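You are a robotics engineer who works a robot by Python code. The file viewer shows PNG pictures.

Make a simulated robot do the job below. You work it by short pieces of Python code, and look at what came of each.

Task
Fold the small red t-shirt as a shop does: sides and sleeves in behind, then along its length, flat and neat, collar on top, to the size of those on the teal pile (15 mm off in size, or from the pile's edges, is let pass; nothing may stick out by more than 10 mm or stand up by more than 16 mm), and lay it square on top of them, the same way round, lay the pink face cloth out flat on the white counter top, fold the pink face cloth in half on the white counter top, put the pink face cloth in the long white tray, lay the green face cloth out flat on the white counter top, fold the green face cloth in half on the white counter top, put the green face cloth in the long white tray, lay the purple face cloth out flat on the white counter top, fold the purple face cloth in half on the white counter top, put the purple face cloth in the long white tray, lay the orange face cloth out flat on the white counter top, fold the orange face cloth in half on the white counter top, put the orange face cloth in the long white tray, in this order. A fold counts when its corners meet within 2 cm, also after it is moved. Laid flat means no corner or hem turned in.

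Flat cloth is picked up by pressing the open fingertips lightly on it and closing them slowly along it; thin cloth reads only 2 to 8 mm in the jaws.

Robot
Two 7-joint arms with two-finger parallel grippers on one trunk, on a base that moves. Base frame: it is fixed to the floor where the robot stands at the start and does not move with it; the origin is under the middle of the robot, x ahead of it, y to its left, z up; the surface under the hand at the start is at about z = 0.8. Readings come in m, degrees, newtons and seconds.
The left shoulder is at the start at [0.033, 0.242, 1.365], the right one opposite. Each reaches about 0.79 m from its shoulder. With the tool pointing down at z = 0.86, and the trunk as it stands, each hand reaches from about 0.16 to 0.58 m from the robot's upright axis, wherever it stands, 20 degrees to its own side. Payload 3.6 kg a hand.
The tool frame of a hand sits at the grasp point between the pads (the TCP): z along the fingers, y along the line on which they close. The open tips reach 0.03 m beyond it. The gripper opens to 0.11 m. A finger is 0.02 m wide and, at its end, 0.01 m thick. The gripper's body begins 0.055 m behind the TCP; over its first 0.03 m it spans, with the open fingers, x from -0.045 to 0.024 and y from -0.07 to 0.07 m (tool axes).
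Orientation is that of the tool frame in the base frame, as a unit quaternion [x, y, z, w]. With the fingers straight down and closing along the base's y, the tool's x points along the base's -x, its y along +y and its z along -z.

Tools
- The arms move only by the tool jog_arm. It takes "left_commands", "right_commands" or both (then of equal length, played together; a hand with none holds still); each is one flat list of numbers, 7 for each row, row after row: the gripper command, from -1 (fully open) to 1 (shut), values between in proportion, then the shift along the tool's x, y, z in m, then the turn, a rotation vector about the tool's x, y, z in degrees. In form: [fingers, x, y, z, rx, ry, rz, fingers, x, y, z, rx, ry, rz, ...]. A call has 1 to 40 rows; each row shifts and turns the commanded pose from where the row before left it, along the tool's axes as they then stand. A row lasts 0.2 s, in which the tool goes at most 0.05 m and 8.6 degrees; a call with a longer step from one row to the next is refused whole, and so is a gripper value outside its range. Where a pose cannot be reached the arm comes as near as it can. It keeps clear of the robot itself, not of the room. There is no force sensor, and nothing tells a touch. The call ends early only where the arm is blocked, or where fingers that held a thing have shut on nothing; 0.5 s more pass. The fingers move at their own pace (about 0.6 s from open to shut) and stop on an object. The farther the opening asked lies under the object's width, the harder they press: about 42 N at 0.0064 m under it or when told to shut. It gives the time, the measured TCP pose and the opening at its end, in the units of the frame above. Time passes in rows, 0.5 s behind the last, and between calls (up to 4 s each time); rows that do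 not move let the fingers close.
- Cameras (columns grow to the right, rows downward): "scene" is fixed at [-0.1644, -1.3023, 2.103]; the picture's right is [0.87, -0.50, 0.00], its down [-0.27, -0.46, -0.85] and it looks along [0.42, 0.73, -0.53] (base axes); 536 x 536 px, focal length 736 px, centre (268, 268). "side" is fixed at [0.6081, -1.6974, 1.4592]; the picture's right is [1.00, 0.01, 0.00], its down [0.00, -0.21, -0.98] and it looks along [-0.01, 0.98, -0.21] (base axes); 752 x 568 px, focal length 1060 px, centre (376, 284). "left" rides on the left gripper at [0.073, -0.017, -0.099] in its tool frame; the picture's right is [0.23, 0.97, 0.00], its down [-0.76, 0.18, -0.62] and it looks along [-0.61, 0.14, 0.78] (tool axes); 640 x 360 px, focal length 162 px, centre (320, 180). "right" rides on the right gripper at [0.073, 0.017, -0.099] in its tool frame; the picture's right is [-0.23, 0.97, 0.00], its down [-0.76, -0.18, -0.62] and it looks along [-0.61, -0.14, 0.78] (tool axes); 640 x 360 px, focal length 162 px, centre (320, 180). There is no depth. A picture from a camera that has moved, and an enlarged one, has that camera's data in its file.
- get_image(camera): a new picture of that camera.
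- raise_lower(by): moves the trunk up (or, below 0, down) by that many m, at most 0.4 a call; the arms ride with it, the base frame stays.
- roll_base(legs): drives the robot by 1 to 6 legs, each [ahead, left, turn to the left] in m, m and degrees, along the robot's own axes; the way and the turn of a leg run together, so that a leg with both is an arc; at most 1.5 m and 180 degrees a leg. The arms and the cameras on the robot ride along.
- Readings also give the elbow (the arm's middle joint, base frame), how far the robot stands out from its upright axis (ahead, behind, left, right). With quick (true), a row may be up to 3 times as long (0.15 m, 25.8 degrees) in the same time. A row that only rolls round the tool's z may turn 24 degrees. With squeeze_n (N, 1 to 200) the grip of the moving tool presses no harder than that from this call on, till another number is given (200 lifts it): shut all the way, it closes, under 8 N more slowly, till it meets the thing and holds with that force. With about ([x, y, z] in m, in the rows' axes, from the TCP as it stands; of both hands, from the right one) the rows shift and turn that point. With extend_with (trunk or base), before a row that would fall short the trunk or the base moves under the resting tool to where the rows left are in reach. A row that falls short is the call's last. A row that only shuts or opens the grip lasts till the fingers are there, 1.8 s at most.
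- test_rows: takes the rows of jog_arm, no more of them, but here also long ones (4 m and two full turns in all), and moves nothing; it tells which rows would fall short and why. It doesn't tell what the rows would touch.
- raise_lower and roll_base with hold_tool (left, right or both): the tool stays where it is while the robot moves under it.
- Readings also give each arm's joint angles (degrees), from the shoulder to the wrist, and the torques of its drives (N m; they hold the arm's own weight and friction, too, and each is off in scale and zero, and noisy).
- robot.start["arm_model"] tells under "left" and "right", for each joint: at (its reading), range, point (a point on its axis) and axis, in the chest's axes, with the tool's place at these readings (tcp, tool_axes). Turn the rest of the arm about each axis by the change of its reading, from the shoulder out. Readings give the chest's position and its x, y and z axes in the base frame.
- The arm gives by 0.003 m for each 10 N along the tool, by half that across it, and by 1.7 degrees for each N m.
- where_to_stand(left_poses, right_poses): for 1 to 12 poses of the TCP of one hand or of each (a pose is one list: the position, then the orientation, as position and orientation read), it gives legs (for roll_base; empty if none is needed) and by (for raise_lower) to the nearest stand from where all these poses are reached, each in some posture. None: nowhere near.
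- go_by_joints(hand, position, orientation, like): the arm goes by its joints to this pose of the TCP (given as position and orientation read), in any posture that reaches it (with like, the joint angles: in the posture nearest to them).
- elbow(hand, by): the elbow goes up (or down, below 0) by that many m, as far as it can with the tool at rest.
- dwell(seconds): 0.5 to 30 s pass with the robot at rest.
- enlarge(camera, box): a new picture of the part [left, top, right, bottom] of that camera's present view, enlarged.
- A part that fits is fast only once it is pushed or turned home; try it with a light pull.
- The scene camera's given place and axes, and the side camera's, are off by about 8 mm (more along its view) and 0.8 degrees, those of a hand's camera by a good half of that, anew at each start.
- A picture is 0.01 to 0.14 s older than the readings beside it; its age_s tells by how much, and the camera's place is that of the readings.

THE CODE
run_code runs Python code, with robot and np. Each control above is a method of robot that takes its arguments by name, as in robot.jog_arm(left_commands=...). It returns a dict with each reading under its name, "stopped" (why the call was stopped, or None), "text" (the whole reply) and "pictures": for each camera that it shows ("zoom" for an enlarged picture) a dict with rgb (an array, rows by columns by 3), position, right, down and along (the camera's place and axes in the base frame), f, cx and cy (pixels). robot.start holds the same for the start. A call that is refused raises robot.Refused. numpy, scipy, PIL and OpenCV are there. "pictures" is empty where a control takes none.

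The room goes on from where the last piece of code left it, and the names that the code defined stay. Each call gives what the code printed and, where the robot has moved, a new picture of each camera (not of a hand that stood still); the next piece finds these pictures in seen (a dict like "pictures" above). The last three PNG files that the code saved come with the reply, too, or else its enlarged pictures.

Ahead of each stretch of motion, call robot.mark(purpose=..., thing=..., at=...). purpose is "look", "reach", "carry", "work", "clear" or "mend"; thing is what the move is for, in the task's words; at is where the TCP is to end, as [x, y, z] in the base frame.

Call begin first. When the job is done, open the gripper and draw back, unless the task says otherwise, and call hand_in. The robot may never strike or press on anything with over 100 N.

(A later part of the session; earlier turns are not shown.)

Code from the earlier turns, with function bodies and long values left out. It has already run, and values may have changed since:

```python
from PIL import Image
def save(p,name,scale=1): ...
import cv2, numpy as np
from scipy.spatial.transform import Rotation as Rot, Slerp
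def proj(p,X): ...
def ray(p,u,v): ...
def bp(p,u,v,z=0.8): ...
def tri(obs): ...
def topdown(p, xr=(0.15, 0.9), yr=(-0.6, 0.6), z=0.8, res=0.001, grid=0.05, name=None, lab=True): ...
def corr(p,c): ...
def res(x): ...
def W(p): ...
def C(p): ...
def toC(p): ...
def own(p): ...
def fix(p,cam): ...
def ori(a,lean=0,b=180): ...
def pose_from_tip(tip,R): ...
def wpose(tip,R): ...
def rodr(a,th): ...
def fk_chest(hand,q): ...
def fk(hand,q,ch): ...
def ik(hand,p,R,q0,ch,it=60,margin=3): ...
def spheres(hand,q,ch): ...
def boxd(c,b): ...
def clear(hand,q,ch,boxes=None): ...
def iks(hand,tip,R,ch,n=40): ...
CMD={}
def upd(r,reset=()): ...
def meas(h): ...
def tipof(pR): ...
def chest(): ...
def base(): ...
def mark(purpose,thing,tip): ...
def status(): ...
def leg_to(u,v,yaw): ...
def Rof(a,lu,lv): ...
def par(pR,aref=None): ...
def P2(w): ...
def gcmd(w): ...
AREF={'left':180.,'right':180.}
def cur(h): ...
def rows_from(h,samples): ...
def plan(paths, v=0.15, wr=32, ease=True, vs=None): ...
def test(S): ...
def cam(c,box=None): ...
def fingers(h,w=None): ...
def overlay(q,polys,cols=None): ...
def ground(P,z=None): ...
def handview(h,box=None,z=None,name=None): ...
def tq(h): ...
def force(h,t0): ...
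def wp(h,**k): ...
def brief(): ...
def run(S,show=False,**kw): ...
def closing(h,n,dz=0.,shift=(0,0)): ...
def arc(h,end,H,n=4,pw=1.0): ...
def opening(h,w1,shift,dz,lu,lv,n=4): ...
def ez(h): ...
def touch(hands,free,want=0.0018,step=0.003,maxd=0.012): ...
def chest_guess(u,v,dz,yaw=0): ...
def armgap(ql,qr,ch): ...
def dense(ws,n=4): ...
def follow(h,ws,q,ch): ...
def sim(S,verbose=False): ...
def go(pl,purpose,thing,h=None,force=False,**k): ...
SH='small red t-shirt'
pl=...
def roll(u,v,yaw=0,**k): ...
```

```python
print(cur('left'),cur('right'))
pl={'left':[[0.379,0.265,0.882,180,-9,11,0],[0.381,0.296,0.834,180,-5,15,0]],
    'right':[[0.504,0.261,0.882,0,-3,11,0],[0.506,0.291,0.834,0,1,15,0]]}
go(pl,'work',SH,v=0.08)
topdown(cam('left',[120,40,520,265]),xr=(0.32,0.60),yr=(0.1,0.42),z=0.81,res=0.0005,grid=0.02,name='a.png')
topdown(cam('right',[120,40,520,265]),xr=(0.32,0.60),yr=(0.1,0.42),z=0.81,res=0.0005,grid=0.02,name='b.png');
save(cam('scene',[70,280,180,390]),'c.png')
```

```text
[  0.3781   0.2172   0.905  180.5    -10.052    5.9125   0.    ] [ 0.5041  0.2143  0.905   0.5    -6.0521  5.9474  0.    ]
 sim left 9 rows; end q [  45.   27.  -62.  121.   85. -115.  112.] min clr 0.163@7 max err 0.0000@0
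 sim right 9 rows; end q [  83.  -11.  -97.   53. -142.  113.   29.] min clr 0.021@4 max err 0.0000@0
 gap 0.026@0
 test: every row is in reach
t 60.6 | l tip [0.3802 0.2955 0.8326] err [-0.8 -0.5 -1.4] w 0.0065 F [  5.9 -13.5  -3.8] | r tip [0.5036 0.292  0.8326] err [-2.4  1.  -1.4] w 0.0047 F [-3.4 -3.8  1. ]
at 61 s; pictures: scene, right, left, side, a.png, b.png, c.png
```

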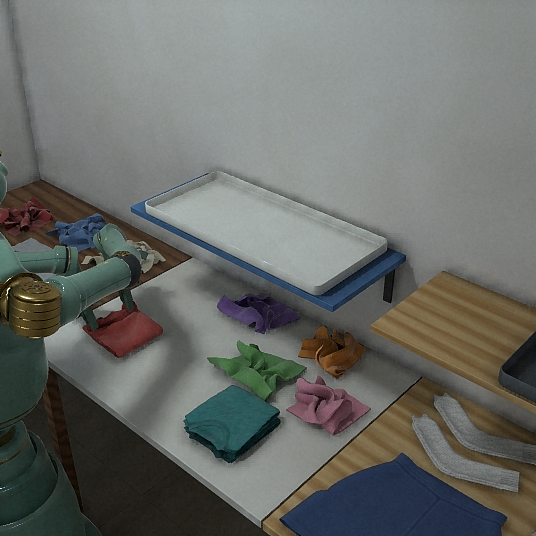

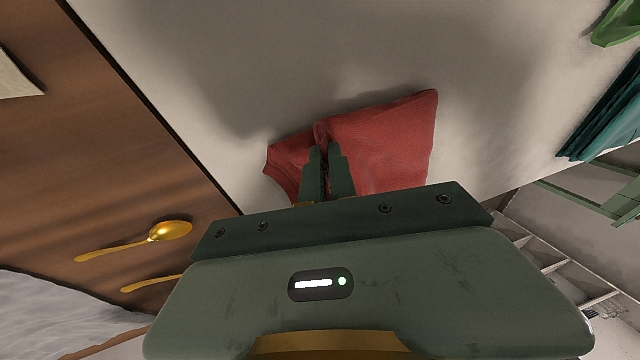

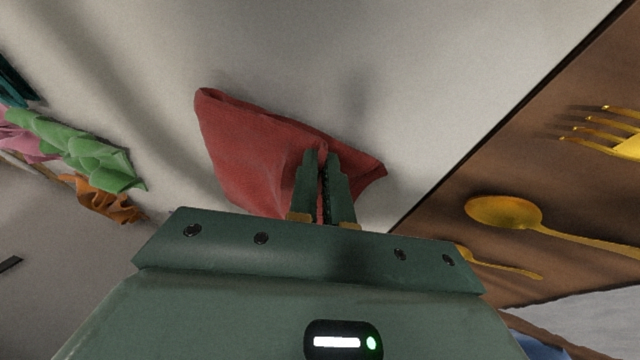

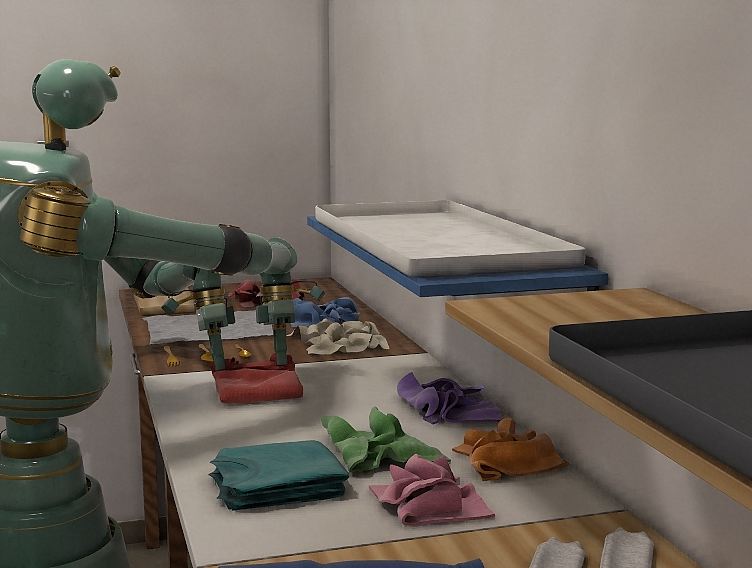

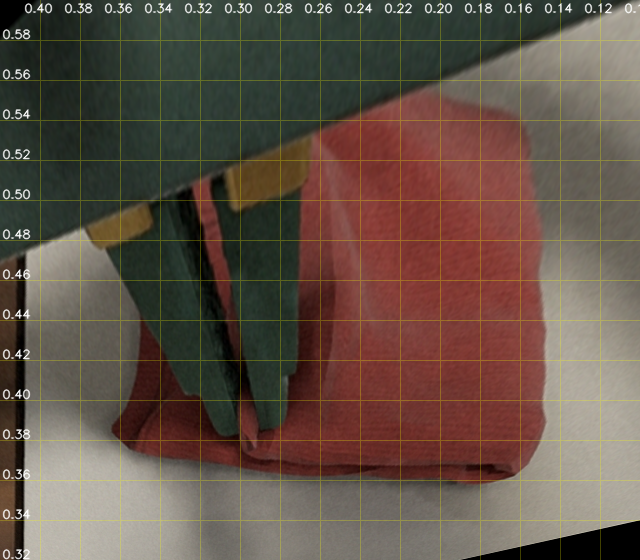

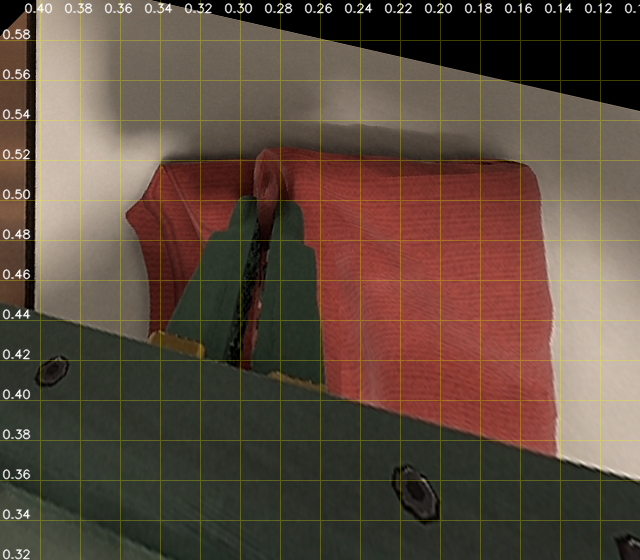

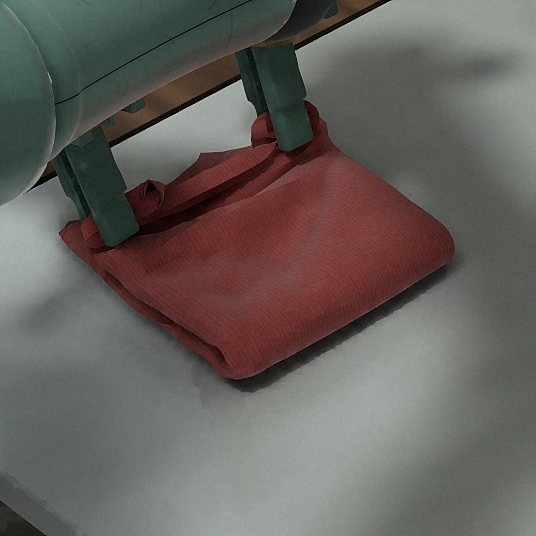

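```python
S=plan({'left':[wp('left',d=[0.001,0.015,-0.003])],'right':[wp('right',d=[0.0,0.015,-0.003])]},v=0.05)
O={}
for h in S:
    w0=S[h][-1]; out=[]
    for f in np.linspace(0,1,6)[1:]:
        s=w0.copy(); s[6]=max(0.013,0.004+0.04*f); s[1]+=0.02*f; s[2]+=0.002*f; s[5]+=(4-w0[5])*f; out.append(s)
    O[h]=np.r_[S[h],out]
sim(O); r=test(O); assert 'every row' in r['text']
mark('work',SH,O['left'][-1][:3]); run(O)
save(cam('left',[120,40,520,265]),'a.png'); save(cam('right',[120,40,520,265]),'b.png'); save(cam('scene',[70,280,180,390]),'c.png')
```

```text
sim left 9 rows; end q [  52.   28.  -69.  120.   92. -125.  123.] min clr 0.160@8 max err 0.0000@0
 sim right 9 rows; end q [  81.   -9.  -92.   56. -138.  103.   34.] min clr 0.031@8 max err 0.0000@0
 gap 0.027@3
 test: every row is in reach
t 62.8 | l tip [0.3811 0.3308 0.8324] err [-0.9 -0.2 -0.6] w 0.0439 F [  4.3 -11.7  -4.7] | r tip [0.5041 0.3271 0.8321] err [-1.9  1.1 -0.9] w 0.0439 F [-2.4 -5.2  2.7]
at 63 s; pictures: scene, right, left, side, a.png, b.png, c.png
```

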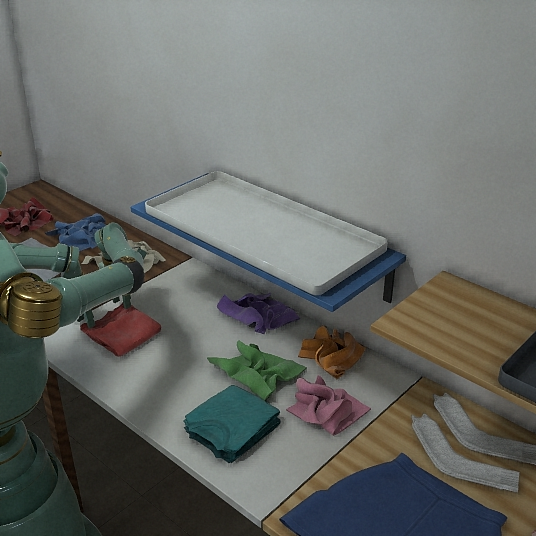

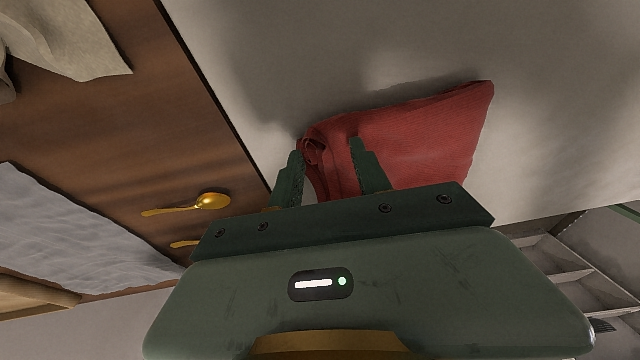

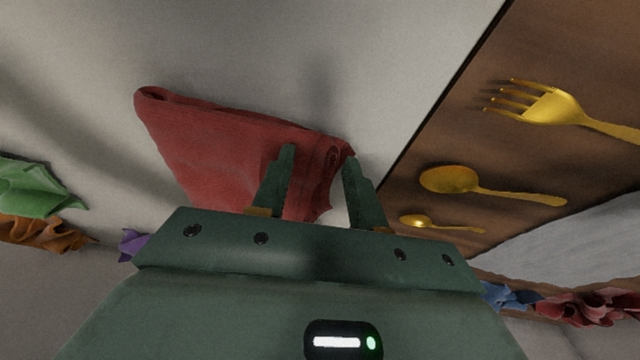

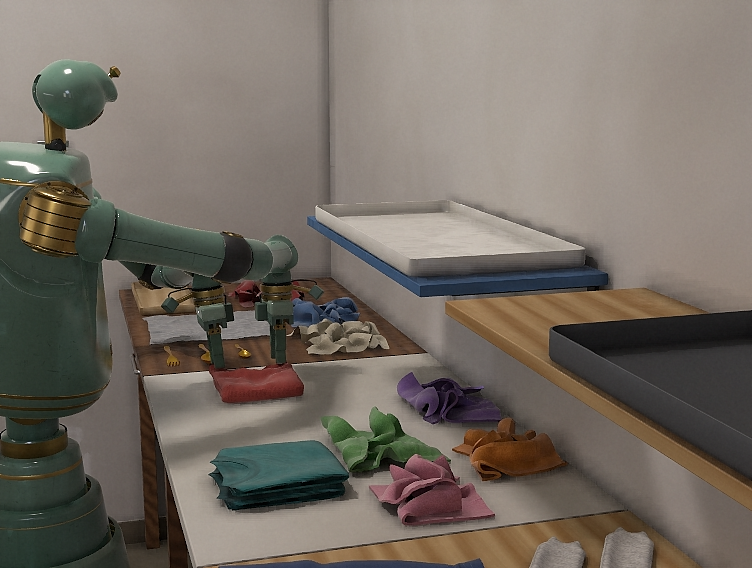

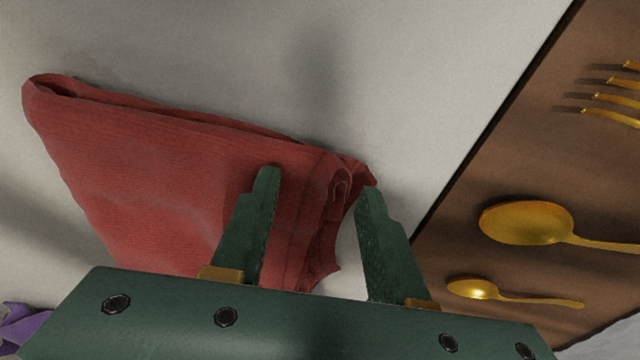

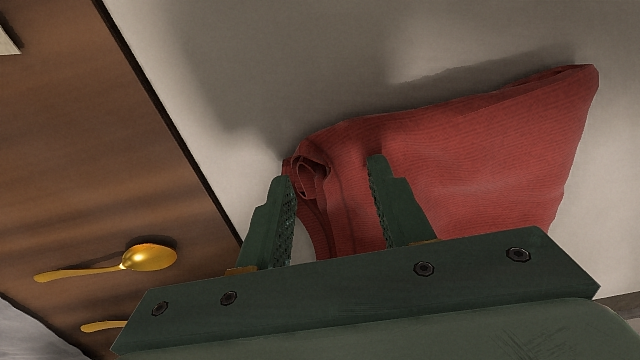

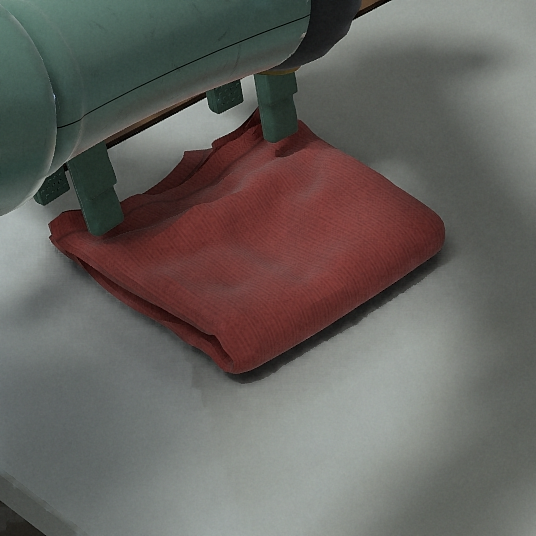

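```python
save(cam('left',[260,100,400,230]),'a.png'); save(cam('right',[260,100,400,210]),'b.png'); save(cam('side',[200,340,320,430]),'c.png')
```

```text
at 63 s; pictures: a.png, b.png, c.png
```

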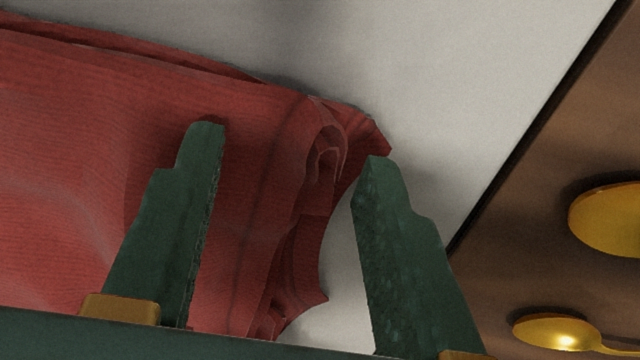

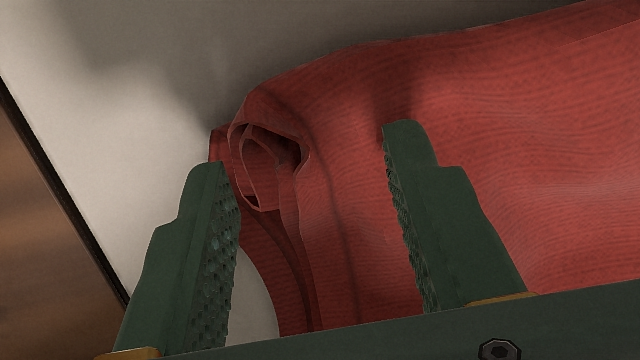

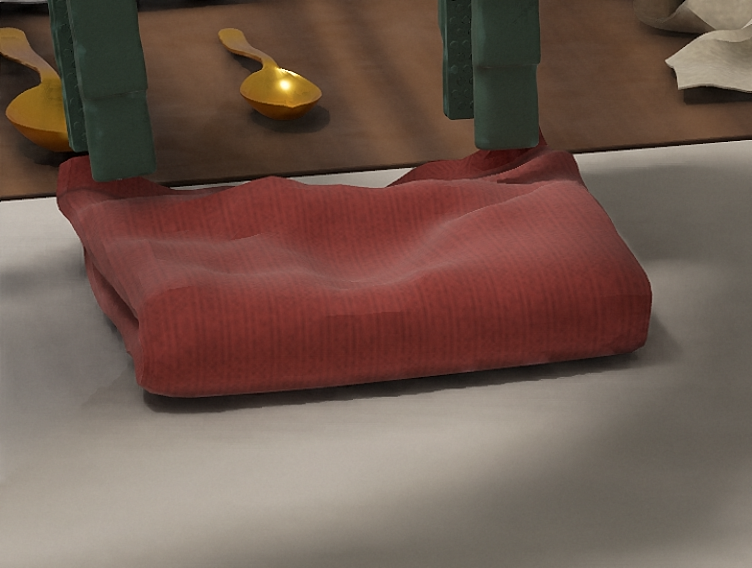

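```python
pl={'left':[[0.381,0.322,0.858,180,-5,2,0.046],[0.379,0.24,0.862,180,-4,-4,0.05],[0.378,0.184,0.845,180,-3,-7,0.05]],
    'right':[[0.505,0.318,0.858,0,0,2,0.046],[0.505,0.237,0.862,0,0,-4,0.05],[0.505,0.181,0.845,0,1,-7,0.05]]}
go(pl,'reach',SH,v=0.14)
handview('left',[200,60,440,195],z=0.815,name='a.png'); handview('right',[200,60,440,195],z=0.815,name='b.png')
qL=cam('left',[240,60,560,240]); qR=cam('right',[80,40,400,220])
a=topdown(qL,xr=(0.33,0.56),yr=(0.13,0.40),z=0.812,res=0.0005,grid=0.02); b=topdown(qR,xr=(0.33,0.56),yr=(0.13,0.40),z=0.812,res=0.0005,grid=0.02)
Image.fromarray(np.hstack([a,b])).save('c.png')
```

```text
sim left 8 rows; end q [  65.   -5.  -82.   90.  105. -136.  141.] min clr 0.151@5 max err 0.0000@0
 sim right 8 rows; end q [  77.   25.  -85.   89. -134.   96.   34.] min clr 0.015@4 max err 0.0000@0
 gap 0.021@7
 test: every row is in reach
t 64.8 | l tip [0.3774 0.1832 0.8441] err [-0.6 -0.8 -0.9] w 0.0497 F [-1.6 -2.2 -1.8] | r tip [0.5026 0.1822 0.8442] err [-2.4  1.2 -0.8] w 0.0497 F [-2.9 -2.2  2. ]
at 65 s; pictures: scene, right, left, side, a.png, b.png, c.png
```

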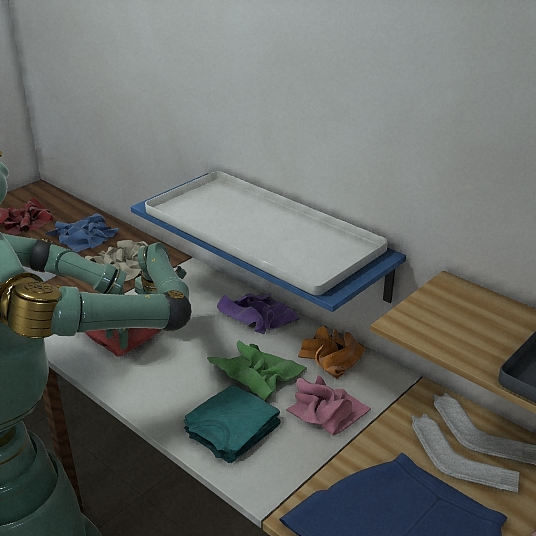

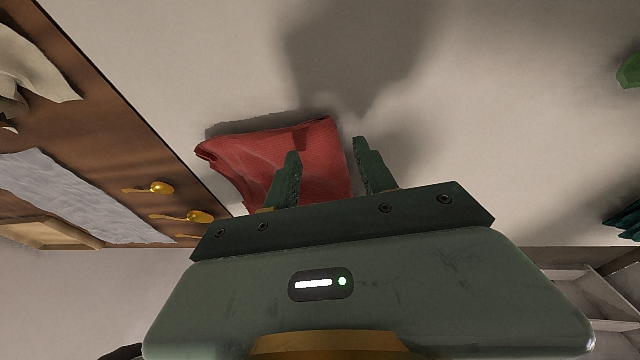

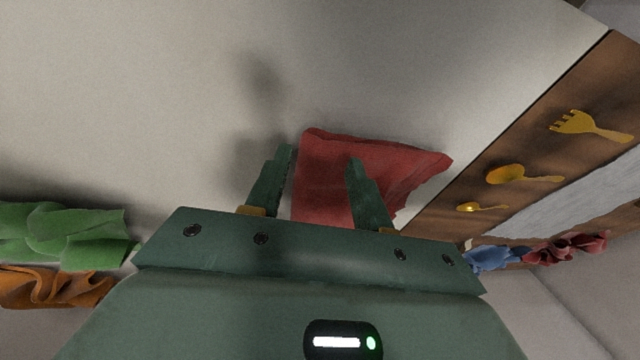

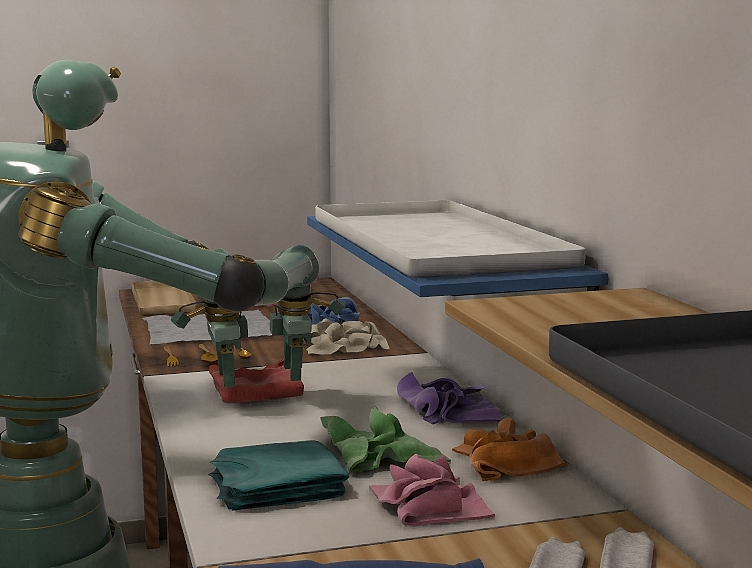

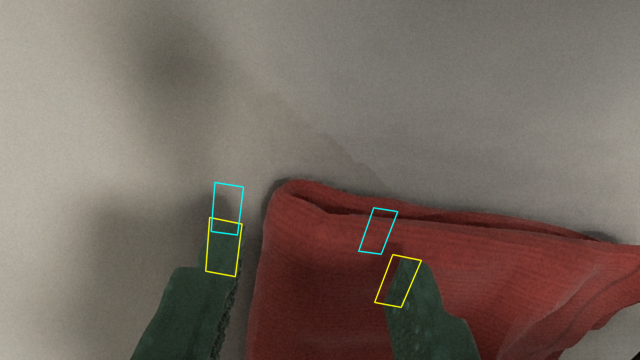

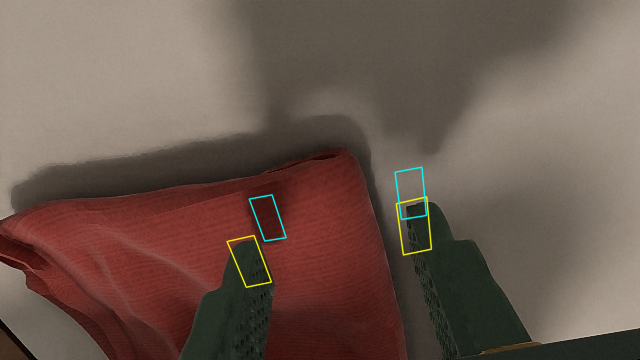

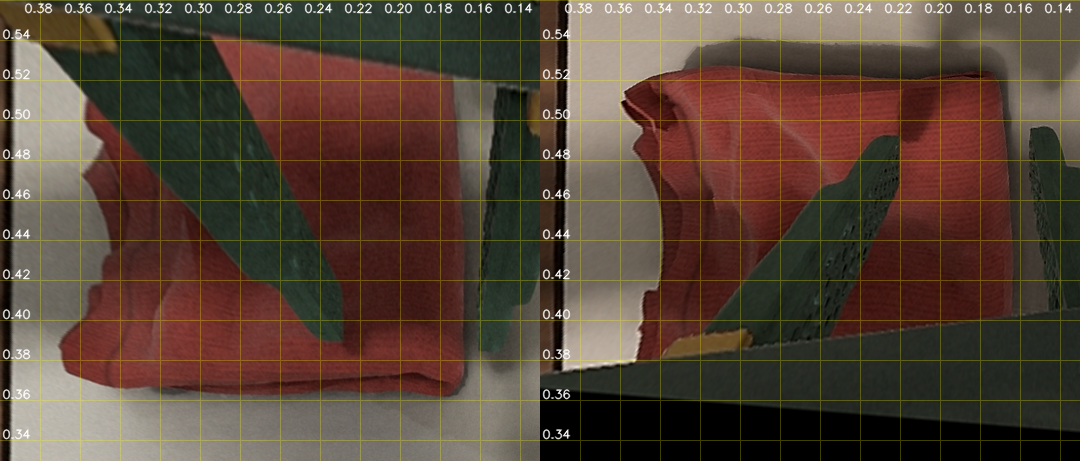

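```python
T0={h:tq(h) for h in ('left','right')}
S=plan({'left':[wp('left',u=0.381,v=0.190,z=0.83),wp('left',u=0.381,v=0.190,z=0.805)],'right':[wp('right',u=0.505,v=0.186,z=0.83),wp('right',u=0.505,v=0.186,z=0.803)]},v=0.05); sim(S)
mark('reach',SH,S['left'][-1][:3]); run(S)
touch(['left','right'],{'left':-0.0012,'right':-0.001},maxd=0.006)
save(cam('left',[220,90,420,200]),'a.png'); save(cam('right',[220,90,420,200]),'b.png'); save(cam('side',[200,340,320,430]),'c.png')
```

```text
sim left 6 rows; end q [  60.   -4.  -82.   88.   95. -131.  133.] min clr 0.152@0 max err 0.0000@0
 sim right 6 rows; end q [  73.   23.  -86.   84. -135.   91.   34.] min clr 0.025@0 max err 0.0000@0
 gap 0.017@5
t 66.5 | l tip [0.3806 0.1892 0.8048] err [-0.4 -0.8 -0.2] w 0.0500 F [0.8 3.  2.7] | r tip [0.5026 0.1871 0.8036] err [-2.4  1.1  0.6] w 0.0497 F [ 1.1 -0.6  2.4]
t 67.1 | l tip [0.3804 0.1887 0.8038] err [-0.6 -1.3 -0.4] w 0.0500 F [0.7 1.8 1.7] | r tip [0.5029 0.1873 0.8035] err [-2.1  1.3  0.5] w 0.0497 F [1.9 0.9 1.3]
t 67.6 | l tip [0.3801 0.1892 0.8035] err [-0.9 -0.8  0.3] w 0.0497 F [ 2.6 -1.2  1.9] | r tip [0.5029 0.1873 0.8035] err [-2.1  1.3  0.5] w 0.0497 F [ 1.7 -0.1  2.3]
at 68 s; pictures: scene, right, left, side, a.png, b.png, c.png
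```

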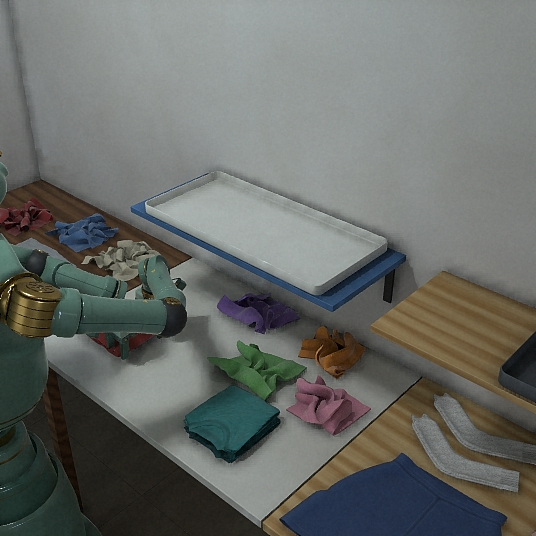

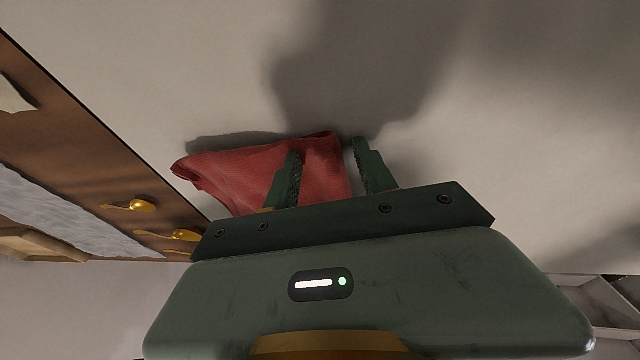

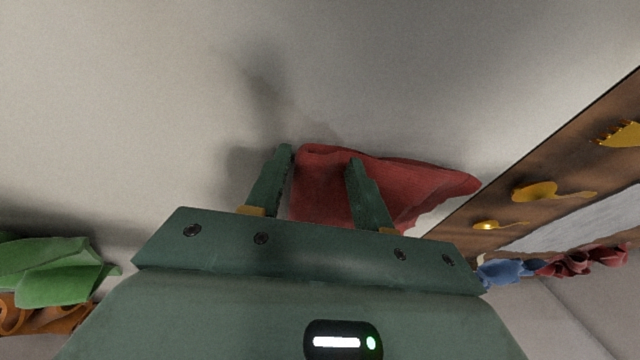

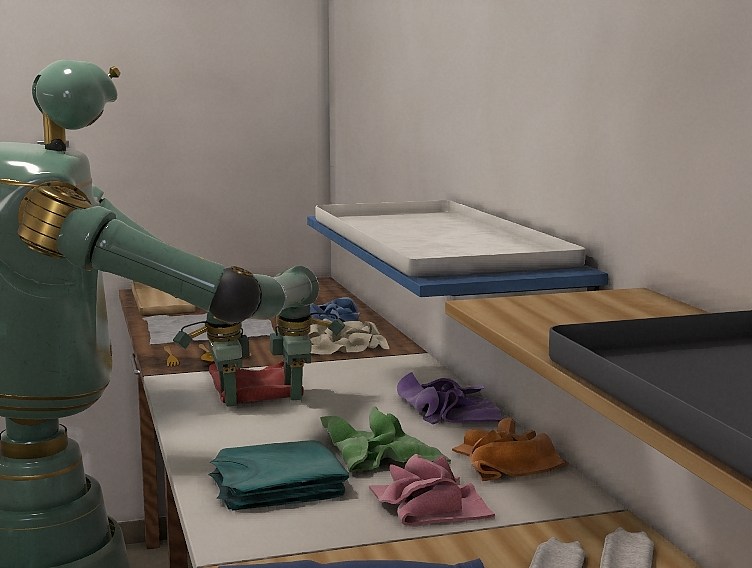

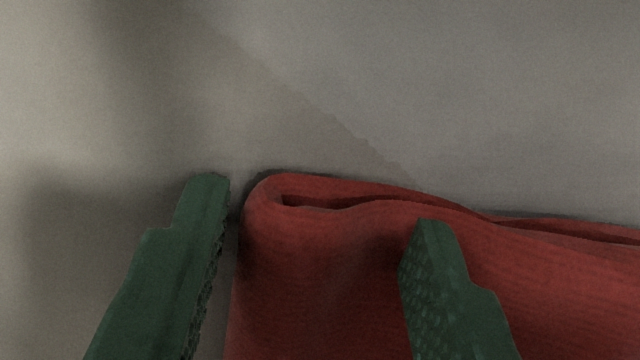

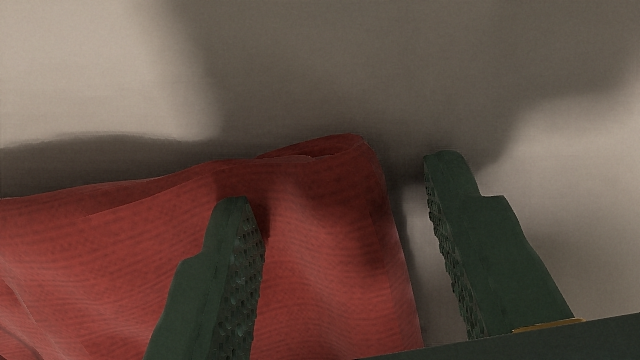

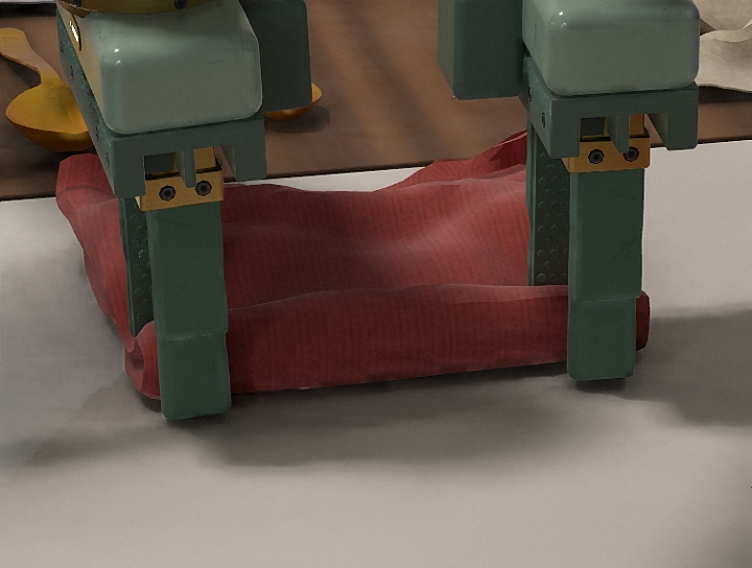

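```python
mark('work',SH,cur('left')[:3])
S={'left':closing('left',6,-0.0005,(0,0.008)),'right':closing('right',6,-0.0003,(0,0.008))}
for h in S: S[h]=np.r_[S[h],S[h][-1:]]
run(S,squeeze_n=20)
save(cam('left',[220,90,420,200]),'a.png'); save(cam('right',[220,90,420,200]),'b.png'); save(cam('side',[200,340,320,430]),'c.png')
```

```text
t 70.6 | l tip [0.3807 0.1975 0.8049] err [-0.3 -0.5  2.2] w 0.0115 F [2.6 1.2 7.5] | r tip [0.5021 0.1966 0.8053] err [-2.9  2.6  2.6] w 0.0130 F [-0.9  0.4  5.7]
at 71 s; pictures: scene, right, left, side, a.png, b.png, c.png
```

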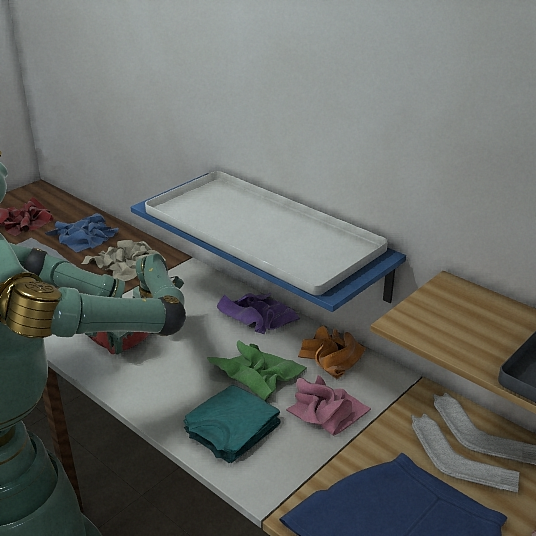

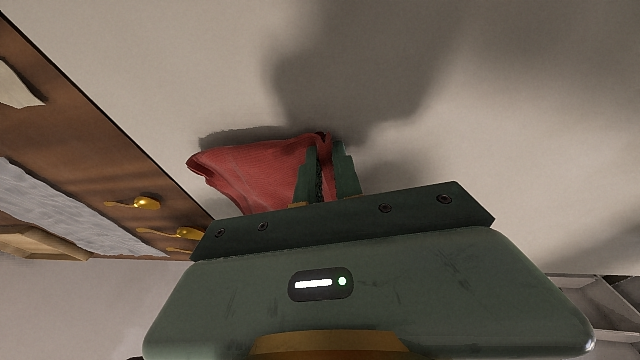

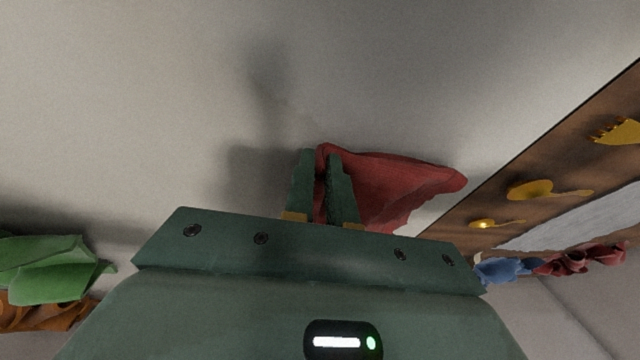

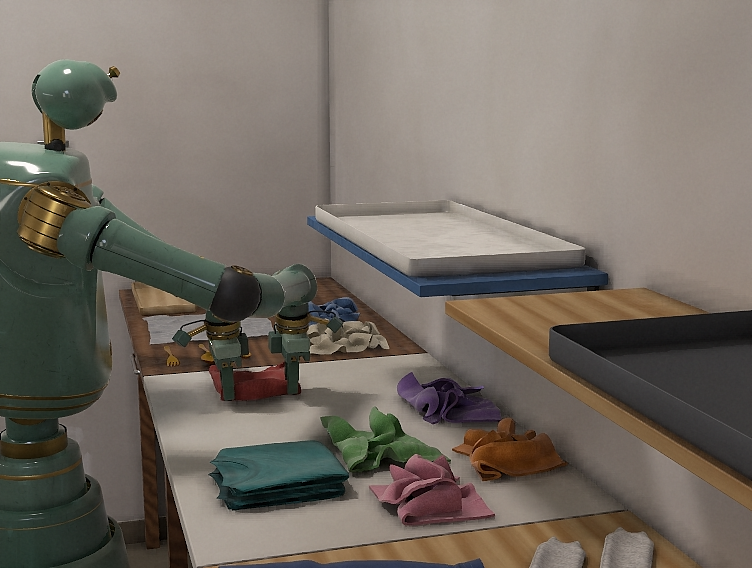

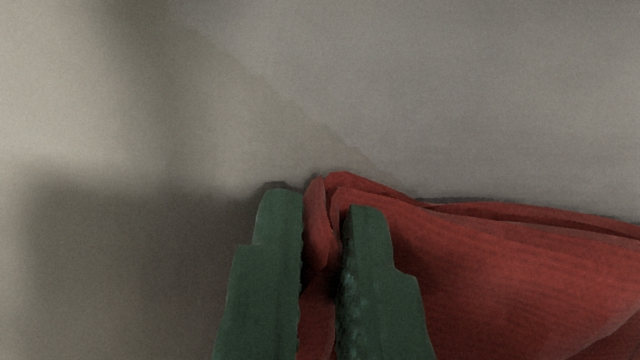

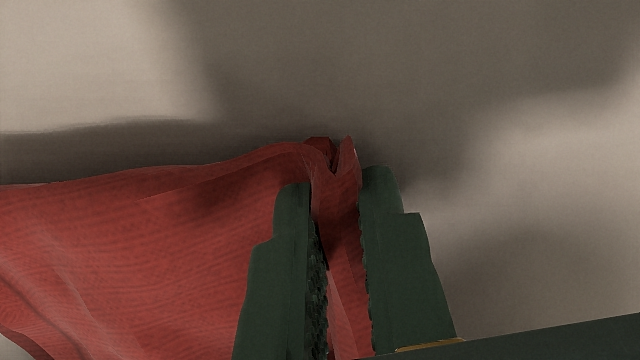

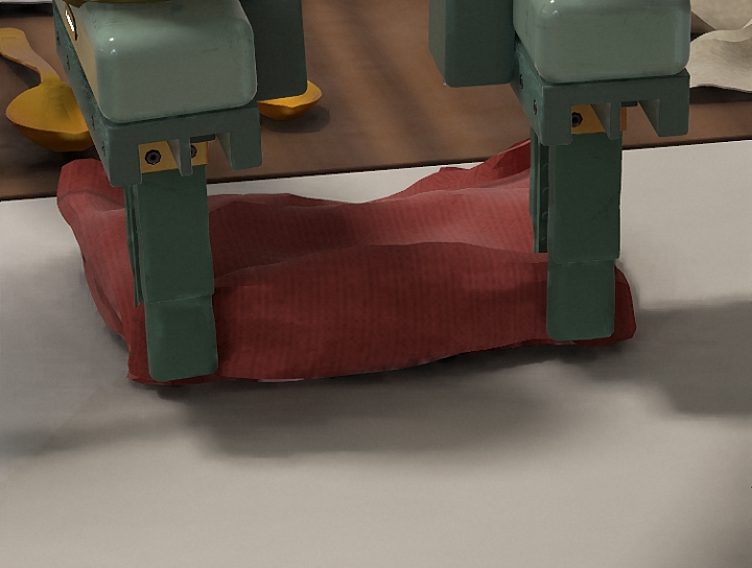

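```python
D=0.0612
def pair(u,v,z,psi,along=0,out=3,d=None,w=0):
    d=D if d is None else d
    c,s=np.cos(np.radians(psi)),np.sin(np.radians(psi)); e=np.array([c,s]); f=np.array([-s,c]); ctr=np.array([u,v])
    return ([*(ctr-d*e),z,180+psi,*(-out*e+along*f),w],[*(ctr+d*e),z,psi,*(out*e+along*f),w])
def pairs(lst):
    P=[pair(*a) for a in lst]; return {'left':[p[0] for p in P],'right':[p[1] for p in P]}
print(cur('left'),cur('right'))
lift=[(0.437,0.207,0.85,0,-4,2.5),(0.41,0.235,0.915,0,0,3),(0.368,0.255,0.975,-6,0,3),(0.345,0.255,1.015,-28,0,3),(0.335,0.25,1.03,-50,0,3),(0.33,0.245,1.03,-70,0,3),(0.33,0.24,1.03,-90,0,3)]
S=plan(pairs(lift),v=0.12,wr=30); sim(S,True); test(S);
```

```text
[  0.381    0.198    0.8027 180.      -3.      -7.       0.    ] [ 0.505   0.194   0.8027  0.      1.     -7.      0.    ]
left [  0.3805   0.1994   0.814  180.      -2.8138  -6.2773   0.    ] [  60.   -2.  -81.   91.   97. -132.  135.] 0.159 0.0
left [  0.3786   0.203    0.8335 180.      -2.5848  -5.0367   0.    ] [  63.   -0.  -80.   95.  101. -134.  137.] 0.153 0.0
left [  0.375    0.2081   0.8534 180.      -2.5049  -3.7747   0.    ] [  65.    2.  -80.   99.  105. -135.  141.] 0.151 0.0
left [  0.3682   0.216    0.8737 180.      -2.6579  -2.2519   0.    ] [  67.    4.  -80.  104.  109. -135.  144.] 0.155 0.0
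left [  0.359    0.2258   0.895  180.      -2.8864  -0.7526   0.    ] [  70.    6.  -80.  110.  113. -135.  148.] 0.159 0.0
left [  0.3485   0.2352   0.9155 179.9995  -3.       0.0043   0.    ] [  73.    8.  -80.  115.  117. -135.  151.] 0.161 0.0
left [  0.3356   0.2438   0.9355 179.1998  -2.9982   0.1286   0.    ] [  77.    9.  -80.  119.  122. -134.  155.] 0.164 0.0
left [  0.3209   0.2521   0.955  177.2279  -2.9932   0.1971   0.    ] [  81.   10.  -80.  123.  126. -134.  157.] 0.169 0.0
left [  0.3089   0.2599   0.9719 174.6018  -2.9855   0.2849   0.    ] [  84.   11.  -79.  127.  130. -134.  157.] 0.174 0.0
left [  0.3016   0.2668   0.9856 170.852   -2.9561   0.4769   0.    ] [  86.   11.  -78.  129.  133. -134.  156.] 0.179 0.0
left [  0.2959   0.2733   0.998  164.8251  -2.8745   0.7864   0.    ] [  87.   12.  -76.  131.  136. -135.  152.] 0.183 0.0
left [  0.2921   0.2792   1.0083 157.8553  -2.7604   1.1336   0.    ] [  88.   13.  -74.  132.  139. -136.  147.] 0.187 0.0
left [  0.291    0.2842   1.0156 151.348   -2.6349   1.4375   0.    ] [  88.   13.  -73.  133.  142. -138.  142.] 0.191 0.0
left [  0.2915   0.2885   1.0215 145.3623  -2.4776   1.7028   0.    ] [  87.   14.  -71.  134.  144. -139.  137.] 0.194 0.0
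left [  0.2927   0.2923   1.0264 139.3767  -2.2792   1.9559   0.    ] [  87.   15.  -69.  134.  146. -141.  132.] 0.196 0.0
left [  0.2944   0.2954   1.0295 133.391   -2.0576   2.1843   0.    ] [  86.   15.  -68.  134.  148. -143.  127.] 0.197 0.0
left [  0.2968   0.298    1.03   127.3767  -1.8247   2.3808   0.    ] [  85.   15.  -67.  134.  150. -145.  122.] 0.197 0.0
left [  0.3004   0.3003   1.03   121.214   -1.5576   2.5672   0.    ] [  84.   16.  -65.  134.  151. -148.  116.] 0.192 0.0
left [  0.3049   0.3019   1.03   115.1519  -1.2742   2.7247   0.    ] [  82.   16.  -64.  133.  153. -150.  111.] 0.187 0.0
left [  0.3095   0.3025   1.03   109.4974  -1.0018   2.8255   0.    ] [  81.   16.  -63.  132.  155. -153.  106.] 0.182 0.0
left [  0.315    0.3023   1.03   103.592   -0.7084   2.8921   0.    ] [  80.   16.  -62.  131.  156. -155.  101.] 0.176 0.0
left [ 0.3213  0.302   1.03   97.6357 -0.4033  2.9477  0.    ] [  79.   16.  -61.  130.  158. -158.   96.] 0.17 0.0
left [ 0.3267  0.3016  1.03   92.7359 -0.1469  2.9858  0.    ] [  79.   16.  -61.  129.  159. -160.   91.] 0.166 0.0
left [ 0.33    0.3012  1.03   90.     -0.      3.      0.    ] [  78.   16.  -60.  128.  160. -162.   89.] 0.163 0.0
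 sim left 24 rows; end q [  78.   16.  -60.  128.  160. -162.   89.] min clr 0.151@2 max err 0.0000@0
right [ 0.5041  0.1966  0.814   0.      1.465  -6.2773  0.    ] [  75.   21.  -86.   84. -134.   93.   34.] 0.044 0.0
right [ 0.5015  0.2018  0.8335  0.      2.1292 -5.0367  0.    ] [  78.   20.  -87.   85. -134.   97.   35.] 0.029 0.0
right [ 0.4973  0.2083  0.8534  0.      2.545  -3.7729  0.    ] [  80.   19.  -87.   86. -134.  100.   35.] 0.018 0.0
right [ 0.4904  0.2171  0.8737  0.      2.7721 -2.2019  0.    ] [  83.   17.  -88.   87. -133.  104.   37.] 0.014 0.0
right [ 0.4813  0.2271  0.895   0.      2.9377 -0.6685  0.    ] [  86.   16.  -88.   89. -133.  107.   38.] 0.019 0.0
right [ 0.4709  0.2351  0.9155 -0.0005  3.     -0.      0.    ] [  88.   15.  -88.   91. -132.  110.   40.] 0.029 0.0
right [ 0.4584  0.2411  0.9355 -0.8002  2.9982 -0.0422  0.    ] [  90.   15.  -87.   94. -132.  113.   42.] 0.019 0.0
right [ 0.4441  0.246   0.955  -2.7721  2.9932 -0.1457  0.    ] [  91.   14.  -85.   97. -131.  115.   46.] 0.015 0.0
right [ 0.4312  0.2485  0.9719 -5.3982  2.9855 -0.2824  0.    ] [  92.   14.  -84.  100. -131.  118.   51.] 0.023 0.0
right [ 0.4214  0.2468  0.9856 -9.148   2.9561 -0.4769  0.    ] [  93.   15.  -82.  102. -131.  120.   55.] 0.034 0.0
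right [  0.413    0.2407   0.998  -15.1749   2.8745  -0.7864   0.    ] [  93.   16.  -80.  105. -131.  122.   61.] 0.046 0.0
right [  0.4055   0.2327   1.0083 -22.1447   2.7604  -1.1336   0.    ] [  93.   18.  -78.  108. -132.  124.   68.] 0.06 0.0
right [  0.3982   0.2256   1.0156 -28.652    2.6349  -1.4375   0.    ] [  93.   19.  -77.  111. -132.  126.   75.] 0.074 0.0
right [  0.3913   0.2191   1.0215 -34.6377   2.4776  -1.7028   0.    ] [  92.   20.  -75.  113. -133.  128.   81.] 0.088 0.0
right [  0.3847   0.2126   1.0264 -40.6233   2.2792  -1.9559   0.    ] [  92.   22.  -73.  115. -134.  130.   87.] 0.103 0.0
right [  0.3782   0.2063   1.0295 -46.609    2.0576  -2.1843   0.    ] [  91.   23.  -72.  118. -135.  131.   93.] 0.117 0.0
right [  0.3713   0.2008   1.03   -52.6233   1.8247  -2.3808   0.    ] [  90.   23.  -71.  120. -136.  133.   99.] 0.125 0.0
right [  0.364    0.1955   1.03   -58.786    1.5576  -2.5672   0.    ] [  89.   24.  -69.  122. -137.  135.  105.] 0.131 0.0
right [  0.3568   0.1908   1.03   -64.8481   1.2742  -2.7247   0.    ] [  88.   25.  -68.  124. -138.  136.  112.] 0.134 0.0
right [  0.3504   0.1872   1.03   -70.5026   1.0018  -2.8255   0.    ] [  87.   25.  -67.  126. -139.  138.  117.] 0.135 0.0
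right [  0.344    0.1842   1.03   -76.408    0.7084  -2.8921   0.    ] [  86.   25.  -66.  128. -141.  140.  123.] 0.136 0.0
right [  0.3378   0.1816   1.03   -82.3643   0.4033  -2.9477   0.    ] [  85.   25.  -65.  130. -142.  141.  129.] 0.137 0.0
right [  0.3327   0.1797   1.03   -87.2641   0.1469  -2.9858   0.    ] [  84.   25.  -64.  131. -144.  143.  134.] 0.138 0.0
right [  0.33     0.1788   1.03   -90.       0.      -3.       0.    ] [  83.   25.  -63.  132. -144.  144.  136.] 0.138 0.0
 sim right 24 rows; end q [  83.   25.  -63.  132. -144.  144.  136.] min clr 0.014@3 max err 0.0000@0
 gap 0.019@0
 test: left hand would fall short: row 8, 9, 10, 11, 12, 13, 14, 15, 16 (row 8: the arm would meet the robot's body; short by 0.005 m and 0.0 degrees; another posture of the arm reaches the last pose; with extend_with the robot looks for a place from which the rows are in reach)
right hand would fall short: row 15 (row 15: the arm would meet the other arm; short by 0.003 m and 2.0 degrees; the last pose is in reach with the trunk moved by -0.05 m; with extend_with the robot looks for a place from which the rows are in reach)
at 72 s; pictures: scene, side
```

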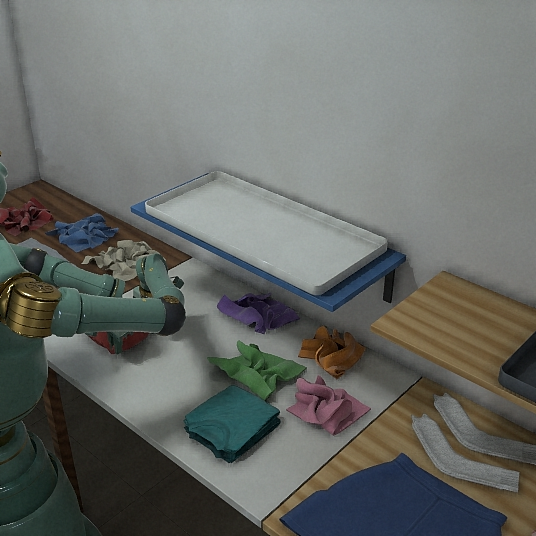

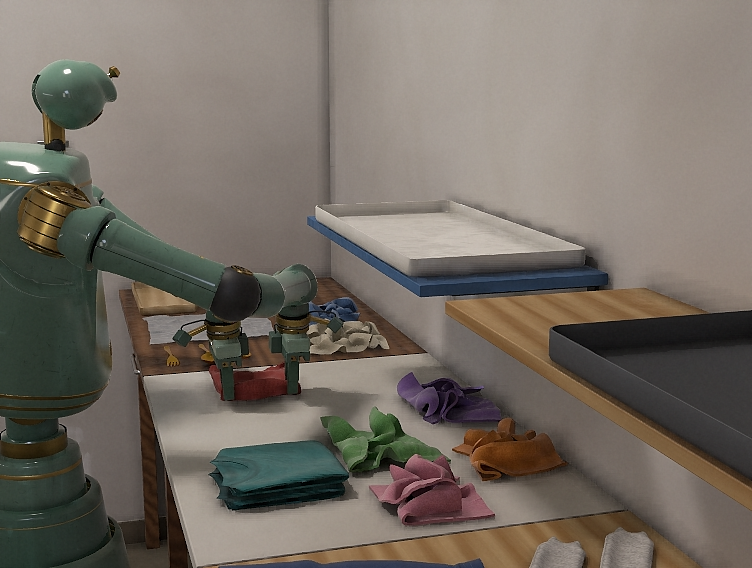

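```python
lift=[(0.435,0.208,0.848,0,-4,2),(0.408,0.238,0.912,-2,0,2.5),(0.386,0.255,0.968,-15,0,3),(0.376,0.256,1.005,-35,0,3),(0.365,0.252,1.026,-55,0,3),(0.355,0.248,1.03,-73,0,3),(0.345,0.245,1.03,-90,0,3)]
go(pairs(lift),'carry',SH,v=0.11,wr=28); status()
save(cam('side',[150,250,390,430]),'c.png'); save(cam('scene',[30,220,190,380]),'b.png')
```

```text
sim left 24 rows; end q [  79.   17.  -60.  126.  158. -160.   84.] min clr 0.148@23 max err 0.0000@0
 sim right 24 rows; end q [  84.   25.  -64.  128. -144.  143.  135.] min clr 0.012@8 max err 0.0000@0
 gap 0.017@0
 test: every row is in reach
t 77.0 | l tip [0.3437 0.3059 1.0289] err [-1.3 -0.3 -1.1] w 0.0076 F [-9.2 -6.5  1.9] | r tip [0.3424 0.1863 1.0292] err [-2.6  2.5 -0.8] w 0.0086 F [-3.2 -3.1  7. ]
t 77.0 base [ 0.013  0.258 -0.2  ] chest [0.0613 0.2586 1.1964] stopped None
left tip [0.3437 0.3059 1.0289] err [-1.3 -0.3 -1.1] w 0.0076 q [88.9, 21.9, -69.9, 126.6, 141.7, -133.9, 63.8] tq [12.67, 1.67, 5.33, 0.05, -0.22, -0.02, -0.2] clr 0.150
right tip [0.3424 0.1863 1.0292] err [-2.6  2.5 -0.8] w 0.0086 q [86.8, 25.2, -67.2, 128.8, -139.4, 137.5, 139.6] tq [11.94, -0.36, 7.15, -1.64, 0.01, 0.05, 0.17] clr 0.134
at 77 s; pictures: scene, right, left, side, c.png, b.png
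```

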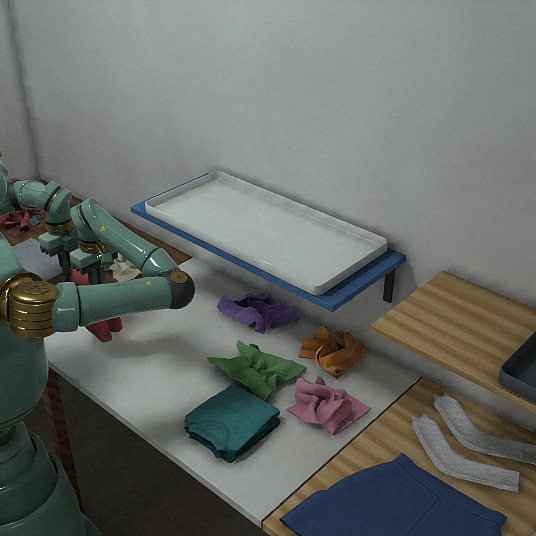

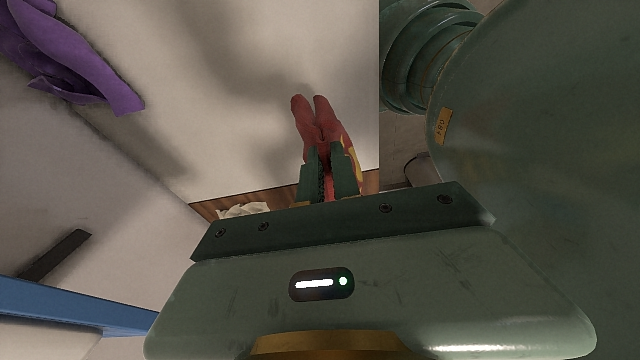

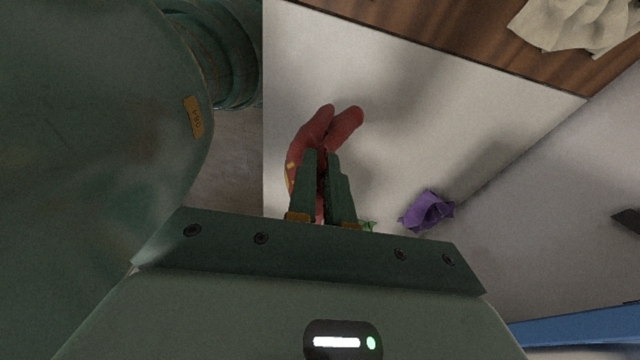

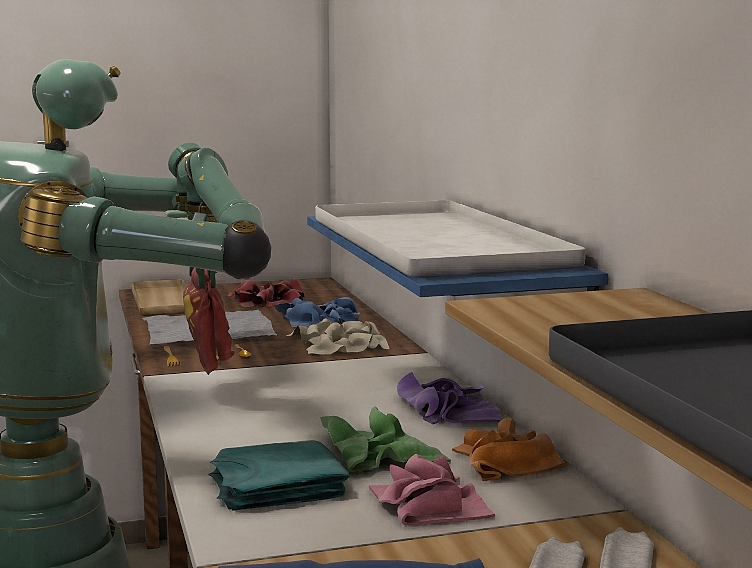

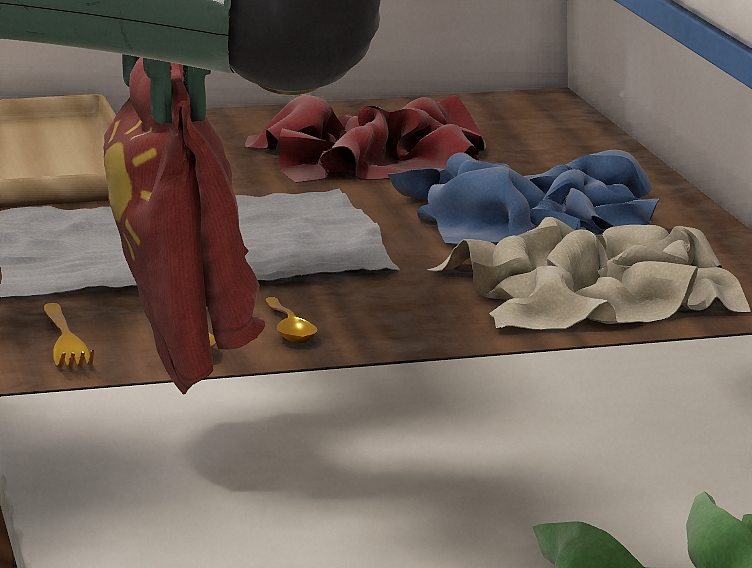

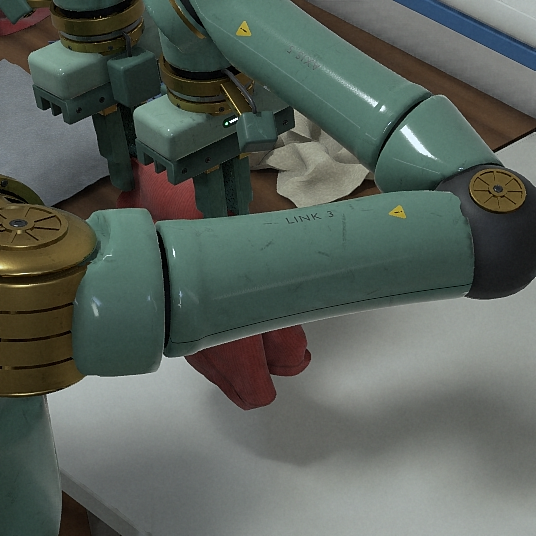

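```python
def at_v(p,px,py,v):
    d=ray(p,px,py); return p['position']+d*(v-p['position'][1])/d[1]
q=cam('side',[150,250,390,430]); print(at_v(q,184,394,0.19),at_v(q,184,394,0.25),at_v(q,235,349,0.18),at_v(q,180,122,0.18))
mark('carry',SH,[0.32,-0.244,1.03])
roll(-0.012,-0.232,-0.2)
save(cam('side',[150,270,400,520]),'c.png'); save(cam('scene',[150,310,320,480]),'b.png')
```

```text
[0.3395 0.19   0.8527] [0.3472 0.25   0.8345] [0.3706 0.18   0.882 ] [0.3415 0.18   1.0276]
base [-0.0203 -0.2202 -1.2   ]
t 84.0 | l tip [ 0.3133 -0.1787  1.0287] err [ 1.1 -0.4 -1.3] w 0.0076 F [-8.9 -6.   0.9] | r tip [ 0.311  -0.2984  1.0292] err [ 1.   2.2 -0.8] w 0.0086 F [-3.  -2.6  7.5]
at 84 s; pictures: scene, right, left, side, c.png, b.png
```

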